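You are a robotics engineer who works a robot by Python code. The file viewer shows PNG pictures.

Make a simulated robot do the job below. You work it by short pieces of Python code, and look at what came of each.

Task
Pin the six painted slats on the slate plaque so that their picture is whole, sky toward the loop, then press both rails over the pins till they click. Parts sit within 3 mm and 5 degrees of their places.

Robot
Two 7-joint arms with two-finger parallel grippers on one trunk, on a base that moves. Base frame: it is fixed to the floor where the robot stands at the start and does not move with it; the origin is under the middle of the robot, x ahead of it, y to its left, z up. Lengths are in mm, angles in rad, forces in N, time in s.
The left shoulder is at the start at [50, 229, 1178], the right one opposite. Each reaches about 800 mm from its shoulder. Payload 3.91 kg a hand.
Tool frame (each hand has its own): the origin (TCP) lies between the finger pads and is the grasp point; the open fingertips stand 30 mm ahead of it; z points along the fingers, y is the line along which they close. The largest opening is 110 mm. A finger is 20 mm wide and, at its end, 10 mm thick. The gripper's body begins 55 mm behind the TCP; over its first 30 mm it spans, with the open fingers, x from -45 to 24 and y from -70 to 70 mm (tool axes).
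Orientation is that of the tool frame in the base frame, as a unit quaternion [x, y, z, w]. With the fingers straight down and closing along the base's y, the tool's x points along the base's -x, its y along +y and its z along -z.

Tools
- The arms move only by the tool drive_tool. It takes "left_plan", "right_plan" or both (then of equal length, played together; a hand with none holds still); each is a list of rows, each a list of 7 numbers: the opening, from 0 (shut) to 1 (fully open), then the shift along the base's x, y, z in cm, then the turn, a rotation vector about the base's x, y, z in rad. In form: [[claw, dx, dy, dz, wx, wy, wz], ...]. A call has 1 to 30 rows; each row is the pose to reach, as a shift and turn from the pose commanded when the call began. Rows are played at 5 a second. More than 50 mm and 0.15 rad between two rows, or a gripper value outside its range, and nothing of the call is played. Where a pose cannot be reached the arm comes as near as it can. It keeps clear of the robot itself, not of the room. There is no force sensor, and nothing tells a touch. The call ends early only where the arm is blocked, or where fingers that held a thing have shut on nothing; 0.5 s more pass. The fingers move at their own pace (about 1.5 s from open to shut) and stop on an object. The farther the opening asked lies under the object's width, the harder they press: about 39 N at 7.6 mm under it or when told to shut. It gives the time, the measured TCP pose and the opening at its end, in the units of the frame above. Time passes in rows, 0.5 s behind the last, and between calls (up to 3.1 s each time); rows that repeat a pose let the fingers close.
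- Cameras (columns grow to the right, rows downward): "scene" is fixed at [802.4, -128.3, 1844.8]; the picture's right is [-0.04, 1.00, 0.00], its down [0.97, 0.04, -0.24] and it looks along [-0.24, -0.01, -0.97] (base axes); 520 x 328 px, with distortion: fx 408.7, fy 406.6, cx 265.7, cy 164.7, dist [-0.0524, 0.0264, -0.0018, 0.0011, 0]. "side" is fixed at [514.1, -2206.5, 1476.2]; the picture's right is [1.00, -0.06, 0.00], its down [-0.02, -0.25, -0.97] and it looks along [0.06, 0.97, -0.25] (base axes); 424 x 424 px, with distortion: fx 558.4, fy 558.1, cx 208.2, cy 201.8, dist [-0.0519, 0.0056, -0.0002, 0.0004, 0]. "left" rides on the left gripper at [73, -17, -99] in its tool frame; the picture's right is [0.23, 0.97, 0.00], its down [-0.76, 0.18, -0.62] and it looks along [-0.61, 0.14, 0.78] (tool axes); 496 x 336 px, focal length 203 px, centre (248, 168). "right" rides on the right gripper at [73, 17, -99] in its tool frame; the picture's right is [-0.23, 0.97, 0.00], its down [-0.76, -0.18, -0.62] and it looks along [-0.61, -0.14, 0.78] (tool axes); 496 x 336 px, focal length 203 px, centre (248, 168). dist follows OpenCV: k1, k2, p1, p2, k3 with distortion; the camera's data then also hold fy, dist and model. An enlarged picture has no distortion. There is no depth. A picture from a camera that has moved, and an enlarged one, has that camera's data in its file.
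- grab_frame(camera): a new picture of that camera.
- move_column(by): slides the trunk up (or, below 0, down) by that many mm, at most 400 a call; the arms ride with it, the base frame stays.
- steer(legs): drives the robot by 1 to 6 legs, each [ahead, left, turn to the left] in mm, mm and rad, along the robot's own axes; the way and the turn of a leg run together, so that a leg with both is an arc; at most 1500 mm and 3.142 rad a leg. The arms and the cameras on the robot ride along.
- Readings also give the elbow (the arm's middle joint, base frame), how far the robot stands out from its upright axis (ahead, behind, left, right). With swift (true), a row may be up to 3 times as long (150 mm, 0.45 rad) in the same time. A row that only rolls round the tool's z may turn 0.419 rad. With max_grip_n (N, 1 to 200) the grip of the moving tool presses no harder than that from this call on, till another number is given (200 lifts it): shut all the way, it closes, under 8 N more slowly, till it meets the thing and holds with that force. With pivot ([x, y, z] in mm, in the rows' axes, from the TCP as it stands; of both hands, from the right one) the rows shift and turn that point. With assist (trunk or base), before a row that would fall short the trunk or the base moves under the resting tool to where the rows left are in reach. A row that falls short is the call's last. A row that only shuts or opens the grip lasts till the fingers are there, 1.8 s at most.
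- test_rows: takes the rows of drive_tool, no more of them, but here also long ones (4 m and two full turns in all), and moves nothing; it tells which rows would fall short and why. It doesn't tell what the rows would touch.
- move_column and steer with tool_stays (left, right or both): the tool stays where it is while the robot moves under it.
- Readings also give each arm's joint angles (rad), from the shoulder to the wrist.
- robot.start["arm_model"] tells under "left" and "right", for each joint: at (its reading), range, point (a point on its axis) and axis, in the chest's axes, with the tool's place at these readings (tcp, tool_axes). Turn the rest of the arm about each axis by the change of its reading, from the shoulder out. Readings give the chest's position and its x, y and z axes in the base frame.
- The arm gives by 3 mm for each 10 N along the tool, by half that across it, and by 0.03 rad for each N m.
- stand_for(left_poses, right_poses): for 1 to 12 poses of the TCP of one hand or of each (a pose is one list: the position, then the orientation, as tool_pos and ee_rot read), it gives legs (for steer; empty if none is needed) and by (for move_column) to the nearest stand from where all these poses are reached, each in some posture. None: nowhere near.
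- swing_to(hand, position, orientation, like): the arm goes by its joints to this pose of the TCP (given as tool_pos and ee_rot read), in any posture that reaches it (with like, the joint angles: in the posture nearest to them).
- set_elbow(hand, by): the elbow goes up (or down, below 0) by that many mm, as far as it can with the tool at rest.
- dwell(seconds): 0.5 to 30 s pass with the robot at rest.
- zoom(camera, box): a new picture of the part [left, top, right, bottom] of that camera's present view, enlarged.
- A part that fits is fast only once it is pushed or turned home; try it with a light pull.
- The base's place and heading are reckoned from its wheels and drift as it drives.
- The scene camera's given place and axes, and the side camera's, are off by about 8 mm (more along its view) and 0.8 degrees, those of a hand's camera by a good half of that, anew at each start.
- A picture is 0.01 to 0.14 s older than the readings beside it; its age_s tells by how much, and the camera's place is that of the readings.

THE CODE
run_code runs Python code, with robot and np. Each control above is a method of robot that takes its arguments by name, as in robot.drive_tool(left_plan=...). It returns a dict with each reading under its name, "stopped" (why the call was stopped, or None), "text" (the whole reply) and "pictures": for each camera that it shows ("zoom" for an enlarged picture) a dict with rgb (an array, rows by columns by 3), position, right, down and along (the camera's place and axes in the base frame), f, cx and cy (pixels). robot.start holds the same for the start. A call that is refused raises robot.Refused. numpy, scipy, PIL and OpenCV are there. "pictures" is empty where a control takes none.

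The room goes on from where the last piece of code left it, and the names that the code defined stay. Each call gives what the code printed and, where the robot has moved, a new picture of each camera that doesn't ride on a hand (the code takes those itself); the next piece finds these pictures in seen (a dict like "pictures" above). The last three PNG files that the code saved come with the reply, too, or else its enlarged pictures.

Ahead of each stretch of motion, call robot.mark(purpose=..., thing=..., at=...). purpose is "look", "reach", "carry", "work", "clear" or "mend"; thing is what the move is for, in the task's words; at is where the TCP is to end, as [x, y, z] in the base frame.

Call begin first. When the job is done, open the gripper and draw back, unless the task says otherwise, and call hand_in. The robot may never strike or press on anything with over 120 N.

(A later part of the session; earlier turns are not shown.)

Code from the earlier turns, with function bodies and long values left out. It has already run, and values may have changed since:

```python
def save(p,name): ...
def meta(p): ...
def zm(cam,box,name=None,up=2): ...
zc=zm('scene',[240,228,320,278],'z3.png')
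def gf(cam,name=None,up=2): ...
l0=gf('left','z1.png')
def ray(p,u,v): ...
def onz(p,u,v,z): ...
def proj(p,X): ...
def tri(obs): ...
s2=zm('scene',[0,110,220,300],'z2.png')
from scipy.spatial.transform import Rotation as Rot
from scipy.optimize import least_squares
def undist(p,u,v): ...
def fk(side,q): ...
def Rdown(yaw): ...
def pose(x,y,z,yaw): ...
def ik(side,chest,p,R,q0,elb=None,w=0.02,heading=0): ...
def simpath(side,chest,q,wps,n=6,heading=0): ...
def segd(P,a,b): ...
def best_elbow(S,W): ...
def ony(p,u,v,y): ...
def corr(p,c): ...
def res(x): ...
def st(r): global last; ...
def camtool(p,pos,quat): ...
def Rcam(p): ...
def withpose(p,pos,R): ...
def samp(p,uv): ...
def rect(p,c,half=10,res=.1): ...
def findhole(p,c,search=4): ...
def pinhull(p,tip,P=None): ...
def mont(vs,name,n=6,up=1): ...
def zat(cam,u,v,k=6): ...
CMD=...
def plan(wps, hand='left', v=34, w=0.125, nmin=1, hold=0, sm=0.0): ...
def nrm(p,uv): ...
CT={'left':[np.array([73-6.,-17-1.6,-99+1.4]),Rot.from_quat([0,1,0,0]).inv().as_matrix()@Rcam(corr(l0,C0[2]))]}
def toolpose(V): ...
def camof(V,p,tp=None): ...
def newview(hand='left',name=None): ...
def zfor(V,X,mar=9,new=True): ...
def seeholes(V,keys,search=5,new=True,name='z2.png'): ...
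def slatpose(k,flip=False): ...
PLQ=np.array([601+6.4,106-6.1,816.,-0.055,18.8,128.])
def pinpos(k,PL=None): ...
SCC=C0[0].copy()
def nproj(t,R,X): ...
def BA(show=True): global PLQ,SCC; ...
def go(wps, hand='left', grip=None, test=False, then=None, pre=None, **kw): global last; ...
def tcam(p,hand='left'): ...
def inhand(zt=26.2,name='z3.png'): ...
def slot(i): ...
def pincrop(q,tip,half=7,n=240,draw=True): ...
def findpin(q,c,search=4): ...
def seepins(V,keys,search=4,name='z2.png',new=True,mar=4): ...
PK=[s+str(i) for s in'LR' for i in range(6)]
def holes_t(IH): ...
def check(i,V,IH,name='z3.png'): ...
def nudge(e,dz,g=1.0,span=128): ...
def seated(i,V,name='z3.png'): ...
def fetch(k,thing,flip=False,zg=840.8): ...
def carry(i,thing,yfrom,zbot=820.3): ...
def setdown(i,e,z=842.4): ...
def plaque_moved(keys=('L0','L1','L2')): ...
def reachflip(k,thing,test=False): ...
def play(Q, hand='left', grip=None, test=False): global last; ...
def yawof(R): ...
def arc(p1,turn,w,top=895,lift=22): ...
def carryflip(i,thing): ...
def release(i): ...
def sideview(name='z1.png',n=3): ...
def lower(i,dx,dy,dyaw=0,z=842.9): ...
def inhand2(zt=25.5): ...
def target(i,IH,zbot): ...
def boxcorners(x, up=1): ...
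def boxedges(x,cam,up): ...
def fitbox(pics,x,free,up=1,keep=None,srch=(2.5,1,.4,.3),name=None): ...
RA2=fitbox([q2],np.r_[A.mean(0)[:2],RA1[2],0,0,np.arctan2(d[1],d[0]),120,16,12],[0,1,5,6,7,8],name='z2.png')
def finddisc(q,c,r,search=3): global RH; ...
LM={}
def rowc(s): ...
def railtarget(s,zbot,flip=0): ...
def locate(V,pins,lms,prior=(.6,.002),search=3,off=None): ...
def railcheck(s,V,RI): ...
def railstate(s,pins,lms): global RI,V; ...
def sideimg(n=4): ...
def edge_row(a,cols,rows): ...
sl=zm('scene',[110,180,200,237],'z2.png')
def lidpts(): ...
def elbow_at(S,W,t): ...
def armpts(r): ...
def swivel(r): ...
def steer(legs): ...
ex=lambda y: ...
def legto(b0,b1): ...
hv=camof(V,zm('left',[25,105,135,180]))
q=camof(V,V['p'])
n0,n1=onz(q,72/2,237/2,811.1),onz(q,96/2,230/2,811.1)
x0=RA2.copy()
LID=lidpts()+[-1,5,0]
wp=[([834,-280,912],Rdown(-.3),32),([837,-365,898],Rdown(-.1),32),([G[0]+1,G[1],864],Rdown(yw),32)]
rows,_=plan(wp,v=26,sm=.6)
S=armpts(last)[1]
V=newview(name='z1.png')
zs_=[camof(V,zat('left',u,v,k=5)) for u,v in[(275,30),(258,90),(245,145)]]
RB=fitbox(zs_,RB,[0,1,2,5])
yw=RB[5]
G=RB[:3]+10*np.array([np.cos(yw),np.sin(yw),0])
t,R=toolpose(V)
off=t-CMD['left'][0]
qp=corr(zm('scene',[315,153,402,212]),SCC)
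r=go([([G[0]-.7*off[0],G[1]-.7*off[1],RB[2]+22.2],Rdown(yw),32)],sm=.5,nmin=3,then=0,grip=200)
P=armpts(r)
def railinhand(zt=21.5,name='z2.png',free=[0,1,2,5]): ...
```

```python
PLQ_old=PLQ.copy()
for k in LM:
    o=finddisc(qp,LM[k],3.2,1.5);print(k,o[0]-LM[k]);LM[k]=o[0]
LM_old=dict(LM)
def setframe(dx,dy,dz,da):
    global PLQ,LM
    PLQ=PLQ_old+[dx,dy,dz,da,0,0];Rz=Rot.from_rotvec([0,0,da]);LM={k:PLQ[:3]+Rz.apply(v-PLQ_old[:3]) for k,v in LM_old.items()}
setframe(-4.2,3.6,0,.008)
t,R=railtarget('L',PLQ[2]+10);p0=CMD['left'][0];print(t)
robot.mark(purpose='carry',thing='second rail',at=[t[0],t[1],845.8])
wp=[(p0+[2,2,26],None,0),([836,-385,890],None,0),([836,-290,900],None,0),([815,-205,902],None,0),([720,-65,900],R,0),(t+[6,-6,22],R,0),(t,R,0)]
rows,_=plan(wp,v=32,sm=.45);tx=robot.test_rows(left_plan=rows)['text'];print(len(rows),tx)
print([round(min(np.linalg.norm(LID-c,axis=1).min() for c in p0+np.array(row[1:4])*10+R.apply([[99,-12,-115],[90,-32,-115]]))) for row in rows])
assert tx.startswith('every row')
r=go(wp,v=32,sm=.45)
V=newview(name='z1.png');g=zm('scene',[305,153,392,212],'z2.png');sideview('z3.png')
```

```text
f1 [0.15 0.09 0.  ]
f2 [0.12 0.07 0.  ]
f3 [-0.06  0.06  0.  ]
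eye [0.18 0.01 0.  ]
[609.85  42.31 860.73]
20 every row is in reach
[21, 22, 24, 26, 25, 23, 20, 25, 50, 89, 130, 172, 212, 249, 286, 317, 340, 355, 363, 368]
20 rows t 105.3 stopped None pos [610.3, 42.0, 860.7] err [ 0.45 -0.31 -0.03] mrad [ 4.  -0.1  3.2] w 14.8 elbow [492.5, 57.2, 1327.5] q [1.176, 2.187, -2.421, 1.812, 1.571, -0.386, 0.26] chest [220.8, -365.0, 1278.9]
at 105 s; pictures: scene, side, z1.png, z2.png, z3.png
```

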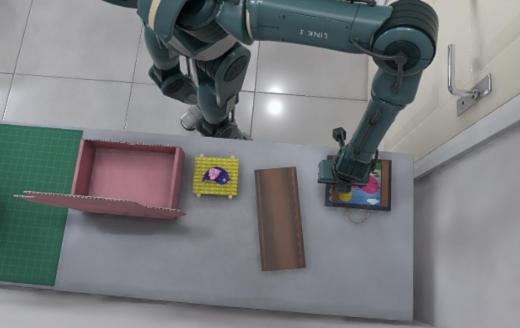

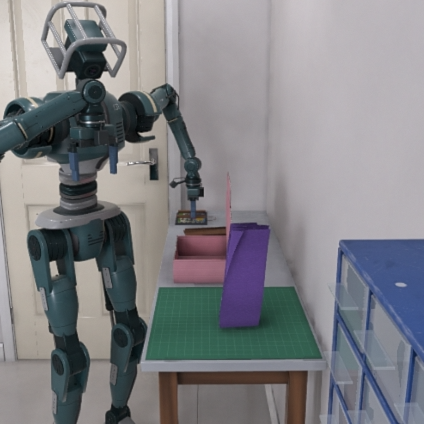

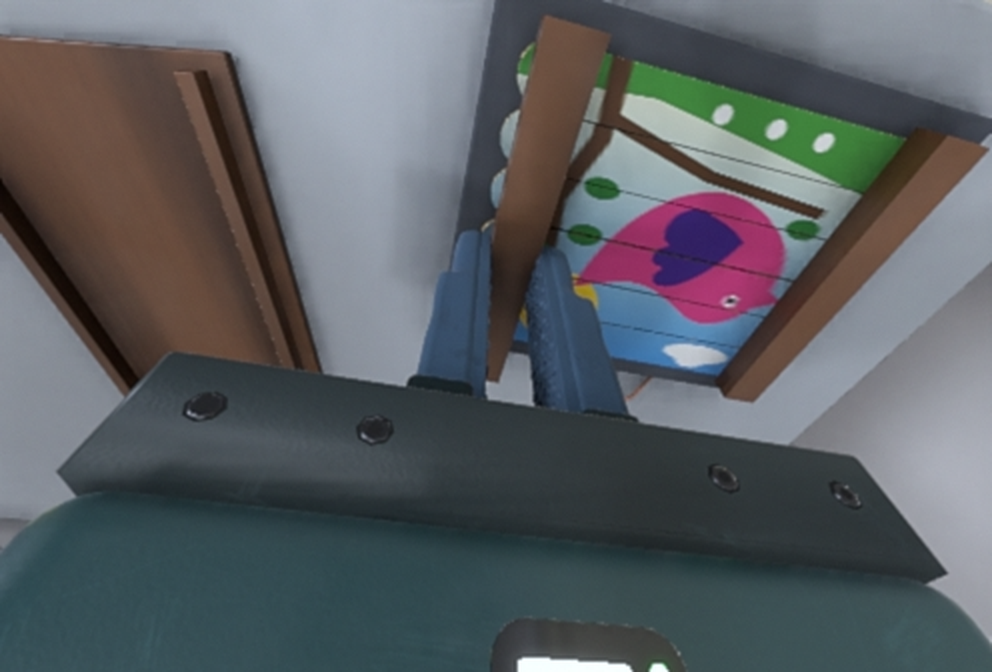

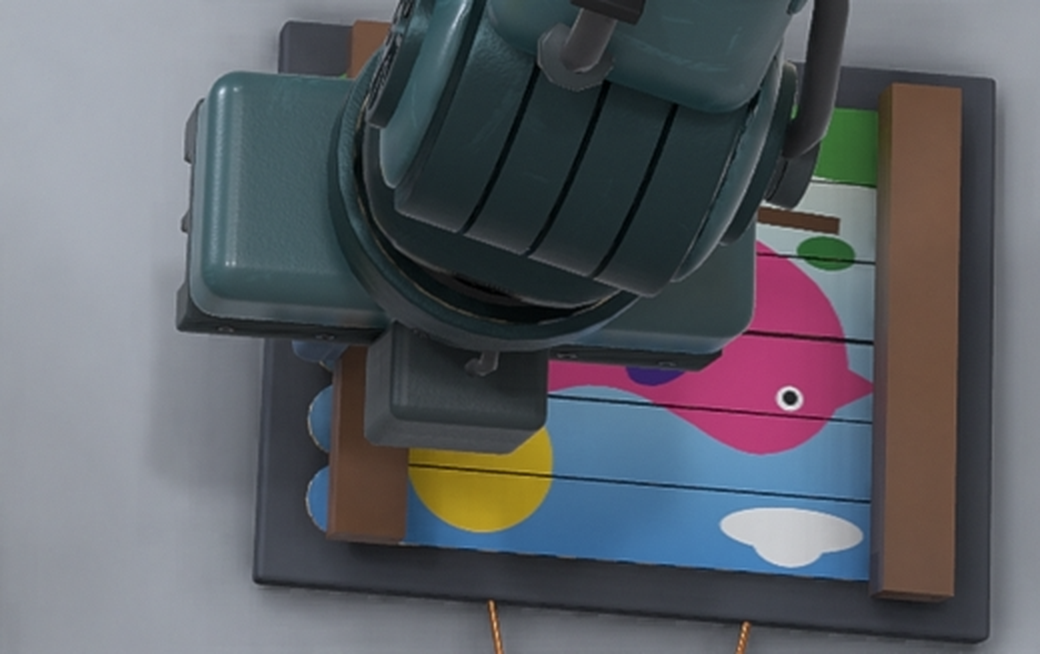

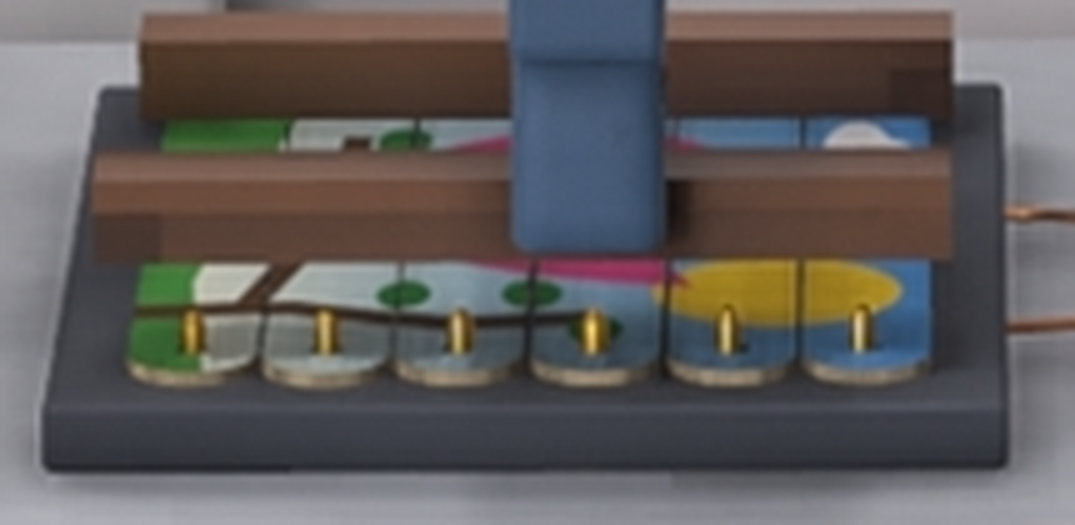

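```python
def locate2(V,prior=(3,3,.5,.002,.002,.01),search=4):
    obs=[]
    for k in LM:
        q=zfor(V,LM[k],mar=7);o=finddisc(q,LM[k],3.2,search)
        if o and abs(o[1]-3.2)<.3 and o[2]<.12: obs.append((k,LM[k],nrm(q,proj(q,o[0]))))
    t,R=toolpose(V);ct,cR=CT['left']
    def res(d):
        Rt=(Rot.from_rotvec(d[3:])*R).as_matrix();tc=t+d[:3]+Rt@ct
        return np.concatenate([d/np.array(prior)]+[(nproj(tc,Rt@cR,X)-n)*np.linalg.norm(X-tc)/.1 for k,X,n in obs])
    s=least_squares(res,np.zeros(6),x_scale='jac');V['fit']=(t+s.x[:3],Rot.from_rotvec(s.x[3:])*R)
    print('located by',[o[0] for o in obs],'d',s.x*[1,1,1,1e3,1e3,1e3],'max res %.1f'%abs(s.fun[6:]).max())
def scenerail(ztop,name='z1.png'):
    qs=corr(zm('scene',[305,153,392,212]),SCC);c=(pinpos('L0',PLQ_old)+pinpos('L5',PLQ_old))/2
    xs=fitbox([qs],np.r_[c[:2],ztop,0,0,PLQ_old[3],120,16,12],[0,1,5],keep=lambda P:P[0]>646 or (P[0]>625 and P[1]<c[1]-3) or (P[0]<556 and P[1]<c[1]+2),srch=(2,1,.6,.4),name=name)
    print('scene: rail - row',xs[:3]-c,'mrad %.1f'%((xs[5]-PLQ_old[3])*1e3));return qs
locate2(V);RI=railinhand(21.4,name=None);e=railcheck('L',V,RI)
qs=scenerail(V['fit'][0][2]-RI[2]-.4)
c=(pinpos('R0',PLQ_old)+pinpos('R5',PLQ_old))/2
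x1=fitbox([qs],np.r_[c[:2],823.7,0,0,PLQ_old[3],120,16,12],[0,1,5],srch=(1.5,.6,.4));print('first rail - row',x1[:3]-c,(x1[5]-PLQ_old[3])*1e3)
```

```text
located by ['f1', 'f2', 'f3', 'eye'] d [-0.4   0.75  0.38  0.92 -0.04 -0.09] max res 0.4
box [  9.5   -0.06  21.28   0.     0.     0.71 120.    16.    12.  ] n 135 mad 0.020
rail bottom - pin tip: near [-0.48 -0.37  9.87] far [-0.46 -0.04  9.81] fit-cmd [-0.44 -0.24 -0.21] [3.29 0.4  2.83]
box [603.56  39.44 838.85   0.     0.   -70.94 120.    16.    12.  ] n 82 mad 0.088
scene: rail - row [-0.51  0.2  21.44] mrad -8.4
box [612.23 167.25 823.7    0.     0.   -65.11 120.    16.    12.  ] n 222 mad 0.092
first rail - row [0.15 0.12 6.29] -2.521511353593256
at 105 s; pictures: z1.png
```

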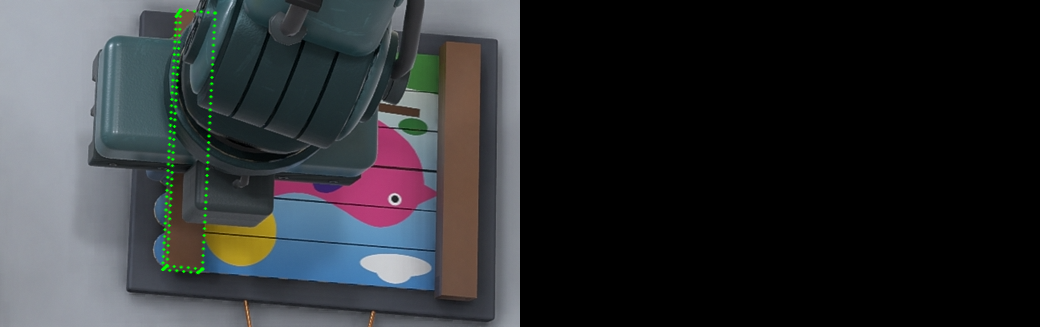

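```python
p,R,w=CMD['left'];R=Rot.from_rotvec([-.001,0,0])*R
r=go([(p+[.3,.1,-7],R,0),([p[0]+.3,p[1]+.1,845.0],R,0)],nmin=5,sm=.4)
def railstate2():
    global V,RI
    V=newview();locate2(V);RI=railinhand(RI[2],name=None);e=railcheck('L',V,RI);sideview('z3.png');return e
e=railstate2();qs=scenerail(823.7);S_touch=sideimg()
```

```text
5 rows t 106.7 stopped None pos [608.2, 42.2, 846.0] err [-1.95 -0.21  1.  ] mrad [ 3.1  1.9 -0.8] w 14.8 elbow [505.3, 55.2, 1315.0] q [1.218, 2.143, -2.487, 1.772, 1.566, -0.353, 0.279] chest [220.7, -364.9, 1278.9]
located by ['f1', 'f2', 'f3', 'eye'] d [ 1.45  0.03 -0.26 -0.35  0.81  5.06] max res 0.6
box [  9.5   -0.08  21.2    0.     0.     0.87 120.    16.    12.  ] n 138 mad 0.024
rail bottom - pin tip: near [ 0.15 -0.2  -4.54] far [ 0.18  0.38 -4.77] fit-cmd [-0.03  0.08  0.94] [2.39 2.4  5.62]
box [603.77  39.04 823.7    0.     0.   -55.34 120.    16.    12.  ] n 89 mad 0.045
scene: rail - row [-0.3  -0.21  6.29] mrad 7.2
at 107 s; pictures: scene, side, z3.png, z1.png
```

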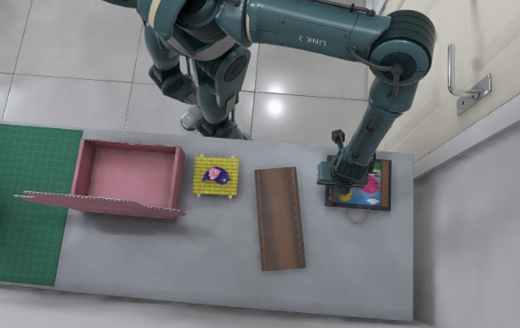

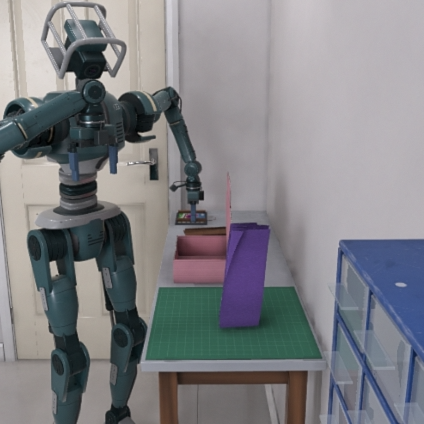

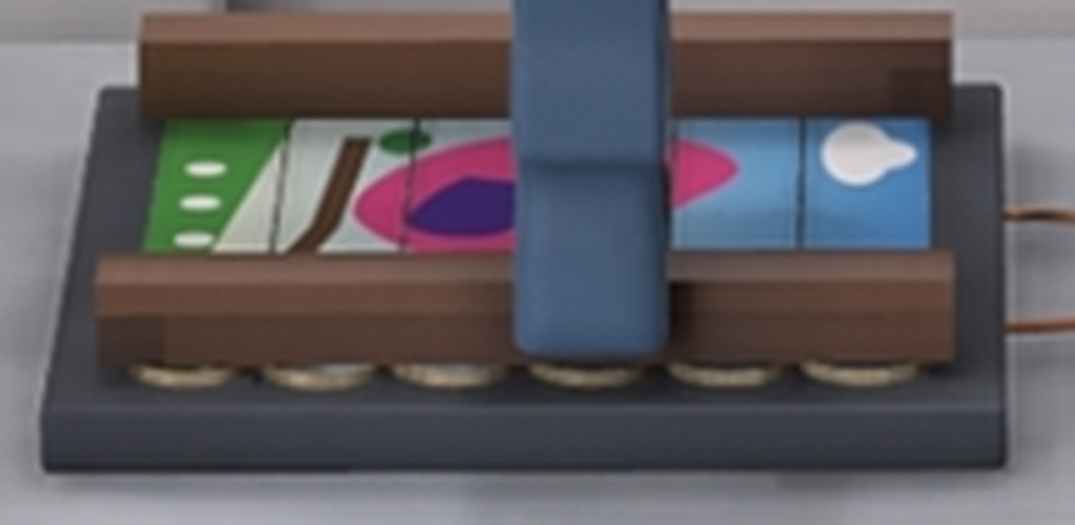

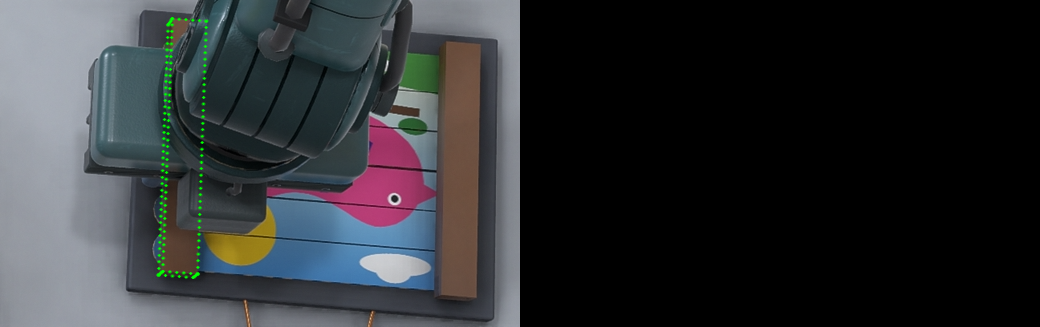

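```python
p,R,w=CMD['left']
robot.mark(purpose='work',thing='second rail',at=[p[0],p[1],845.7])
r=go([([p[0],p[1],835.5],R,0)],nmin=4)
e=railstate2();S_press=sideimg()
EC=[((140,165),(184,194)),((265,288),(184,194)),((150,290),(228,240)),((140,165),(136,146)),((126,131),(152,162))]
for a in(S_touch,S_press): print([round(float(edge_row(a,c,rw)),2) for c,rw in EC])
```

```text
4 rows t 107.6 stopped None pos [608.2, 42.1, 845.9] err [-1.95 -0.31 10.4 ] mrad [ 5.  -0.1  1.2] w 14.8 elbow [507.5, 56.0, 1317.8] q [1.227, 2.138, -2.496, 1.761, 1.573, -0.349, 0.274] chest [221.0, -367.4, 1278.3]
located by ['f1', 'f2', 'f3', 'eye'] d [1.96 0.66 0.2  0.5  0.48 3.49] max res 0.5
box [  9.49  -0.1   20.93   0.     0.     1.35 120.    16.    12.  ] n 138 mad 0.024
rail bottom - pin tip: near [ 0.19 -0.1  -4.61] far [ 0.21  0.37 -4.7 ] fit-cmd [-0.06  0.02 10.17] [5.99 0.71 4.91]
[190.06, 189.86, 234.62, 142.19, 157.32]
[190.05, 189.9, 234.63, 142.81, 157.32]
at 108 s; pictures: scene, side, z3.png
```

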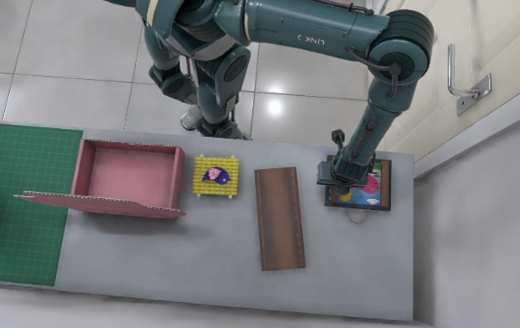

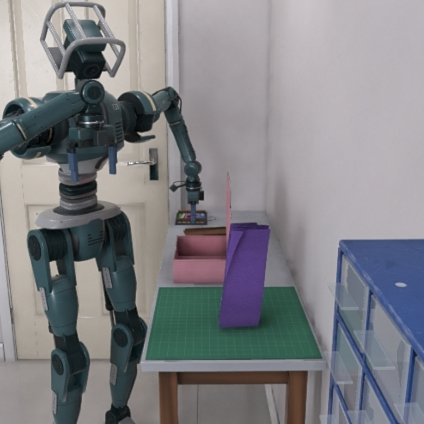

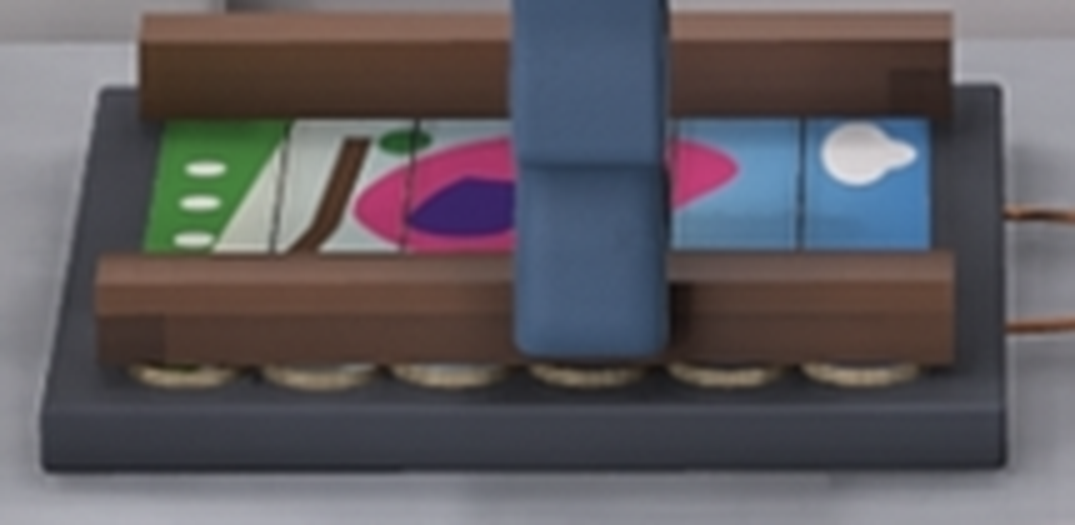

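```python
p,R,w=CMD['left']
r=go([([p[0],p[1],849.2],R,0)],nmin=4)
e=railstate2();S_pull=sideimg()
for a in(S_press,S_pull): print([round(float(edge_row(a,c,rw)),2) for c,rw in EC])
```

```text
4 rows t 108.9 stopped None pos [609.4, 40.9, 846.7] err [-0.75 -1.51 -2.5 ] mrad [-3.1 -1.9  3.2] w 14.8 elbow [500.5, 57.9, 1319.5] q [1.213, 2.154, -2.477, 1.778, 1.587, -0.351, 0.255] chest [222.9, -364.7, 1277.1]
located by ['f1', 'f2', 'f3', 'eye'] d [1.48 1.02 0.1  1.16 0.7  2.83] max res 1.2
box [  9.49  -0.1   20.76   0.     0.     0.71 120.    16.    12.  ] n 139 mad 0.026
rail bottom - pin tip: near [ 0.28 -0.46 -3.21] far [ 0.31  0.22 -3.06] fit-cmd [-0.03  0.06 -2.15] [-2.67 -1.43  6.58]
[190.05, 189.9, 234.63, 142.81, 157.32]
[188.17, 187.31, 236.09, 142.99, 157.98]
at 109 s; pictures: scene, side, z3.png
```

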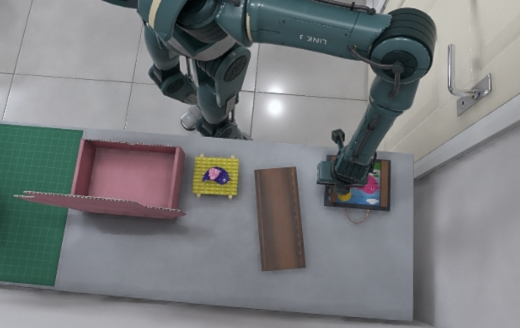

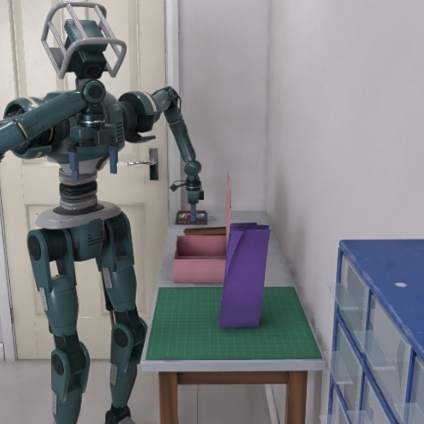

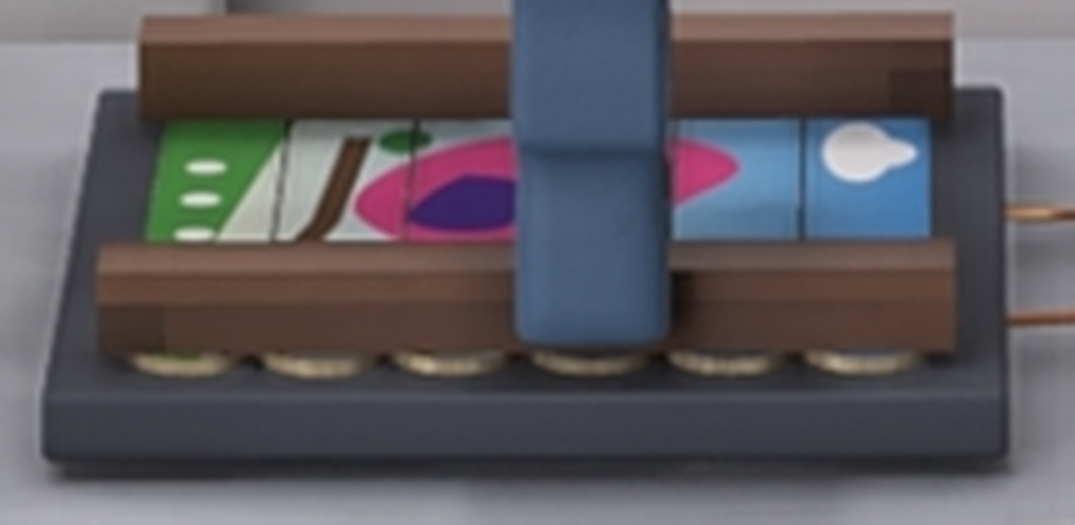

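```python
p,R,w=CMD['left']
robot.mark(purpose='clear',thing='second rail',at=[p[0],p[1]-110,985])
r=play([([p[0],p[1],847],0,0),([p[0],p[1],845.5],0,0),([p[0],p[1],845.5],0,36),([p[0],p[1],857],0,40),([p[0],p[1]-2,882],0,52),([p[0],p[1]-14,915],0,66),([p[0],p[1]-40,946],0,80),([p[0],p[1]-72,968],0,94),([p[0],p[1]-98,980],0,106),([p[0],p[1]-110,985],0,110)])
sideview('z2.png');qf=corr(zm('scene',[303,150,415,228],'z1.png'),SCC)
qf=corr(zm('scene',[315,153,402,212]),SCC)
D={k:finddisc(qf,LM_old[k],3.2,2)[0]-LM_old[k] for k in LM_old};print(D)
for s in'LR':
    c=(pinpos(s+'0',PLQ_old)+pinpos(s+'5',PLQ_old))/2
    x1=fitbox([qf],np.r_[c[:2],823.7,0,0,PLQ_old[3],120,16,12],[0,1,5],srch=(1.5,.6,.4));print(s,x1[:3]-c,(x1[5]-PLQ_old[3])*1e3)
n=zm('scene',[0,110,220,300]);mont([np.asarray(s2['rgb']),np.asarray(n['rgb'])],'z3.png',2)
```

```text
every row is in reach
10 rows t 111.6 stopped None pos [607.9, -70.3, 985.3] err [-2.25 -2.71  0.3 ] mrad [ 4.9 -4.1  3.2] w 109.6 elbow [468.6, 30.9, 1423.4] q [0.815, 2.407, -1.859, 2.346, 1.405, -0.609, 0.689] chest [222.7, -365.0, 1277.0]
{'f1': array([ 0.13, -1.19,  0.  ]), 'f2': array([ 0.19, -1.18,  0.  ]), 'f3': array([ 0.37, -1.19,  0.  ]), 'eye': array([ 0.13, -1.03,  0.  ])}
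box [604.38  38.3  823.7    0.     0.   -58.54 120.    16.    12.  ] n 201 mad 0.083
L [ 0.31 -0.95  6.29] 4.052724401934
box [612.27 166.17 823.7    0.     0.   -62.58 120.    16.    12.  ] n 222 mad 0.088
R [ 0.18 -0.96  6.29] 0.011083731079039594
at 112 s; pictures: scene, side, z2.png, z1.png, z3.png
```

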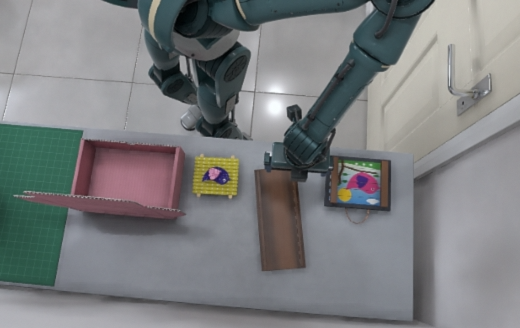

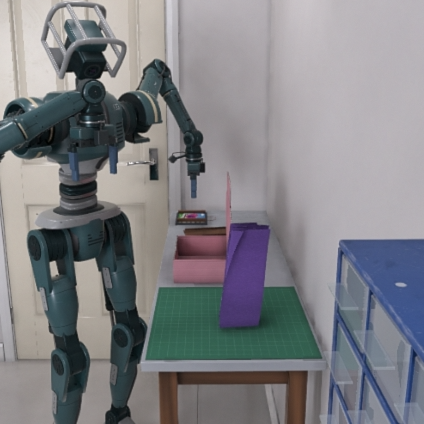

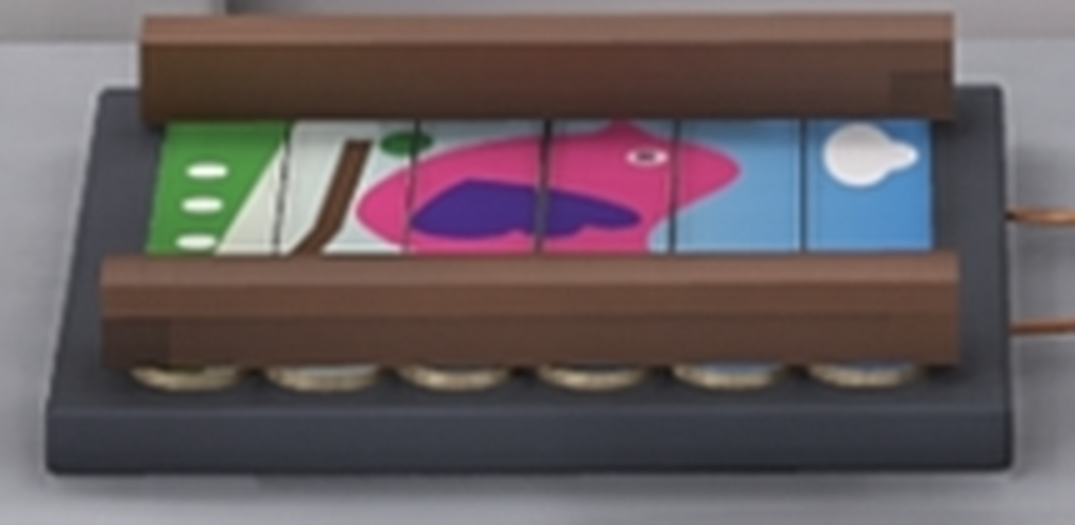

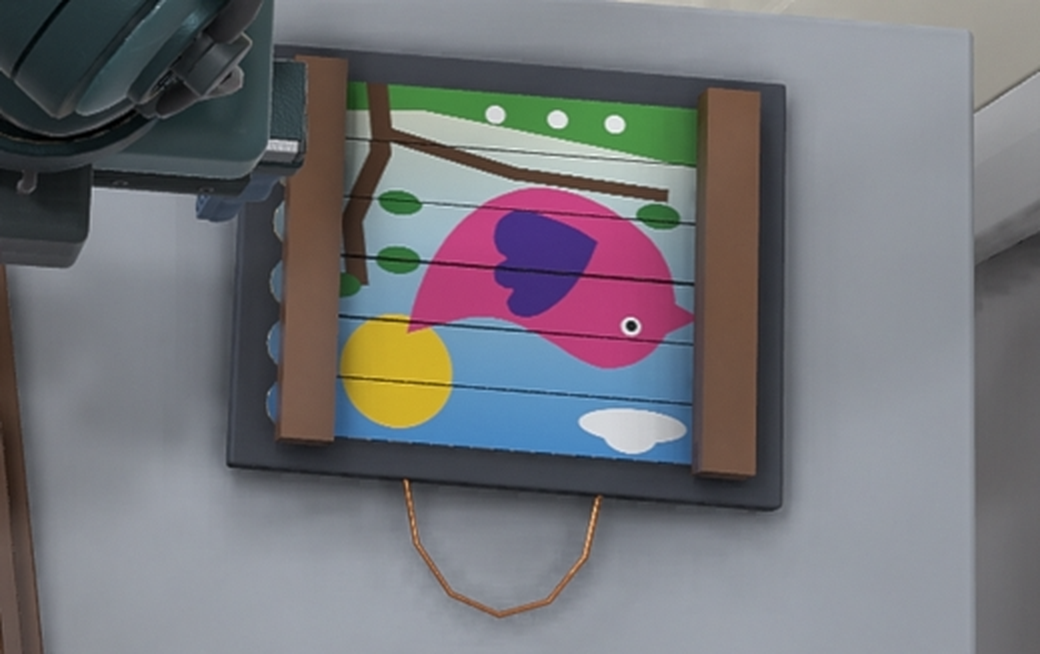

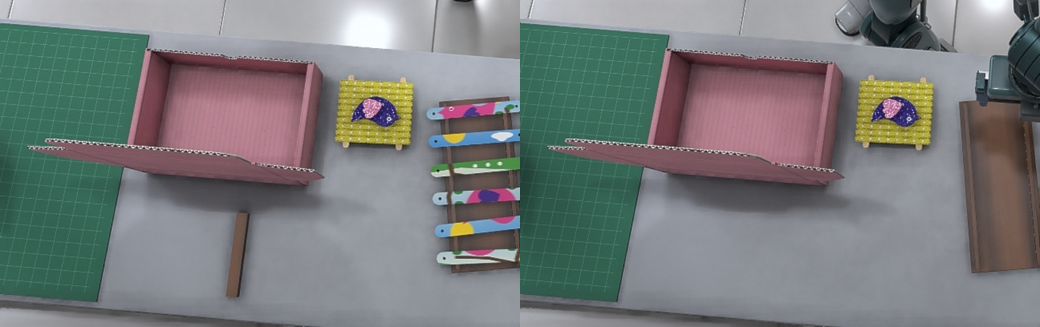

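Request:
hand_in()

```text
Handed in.
```

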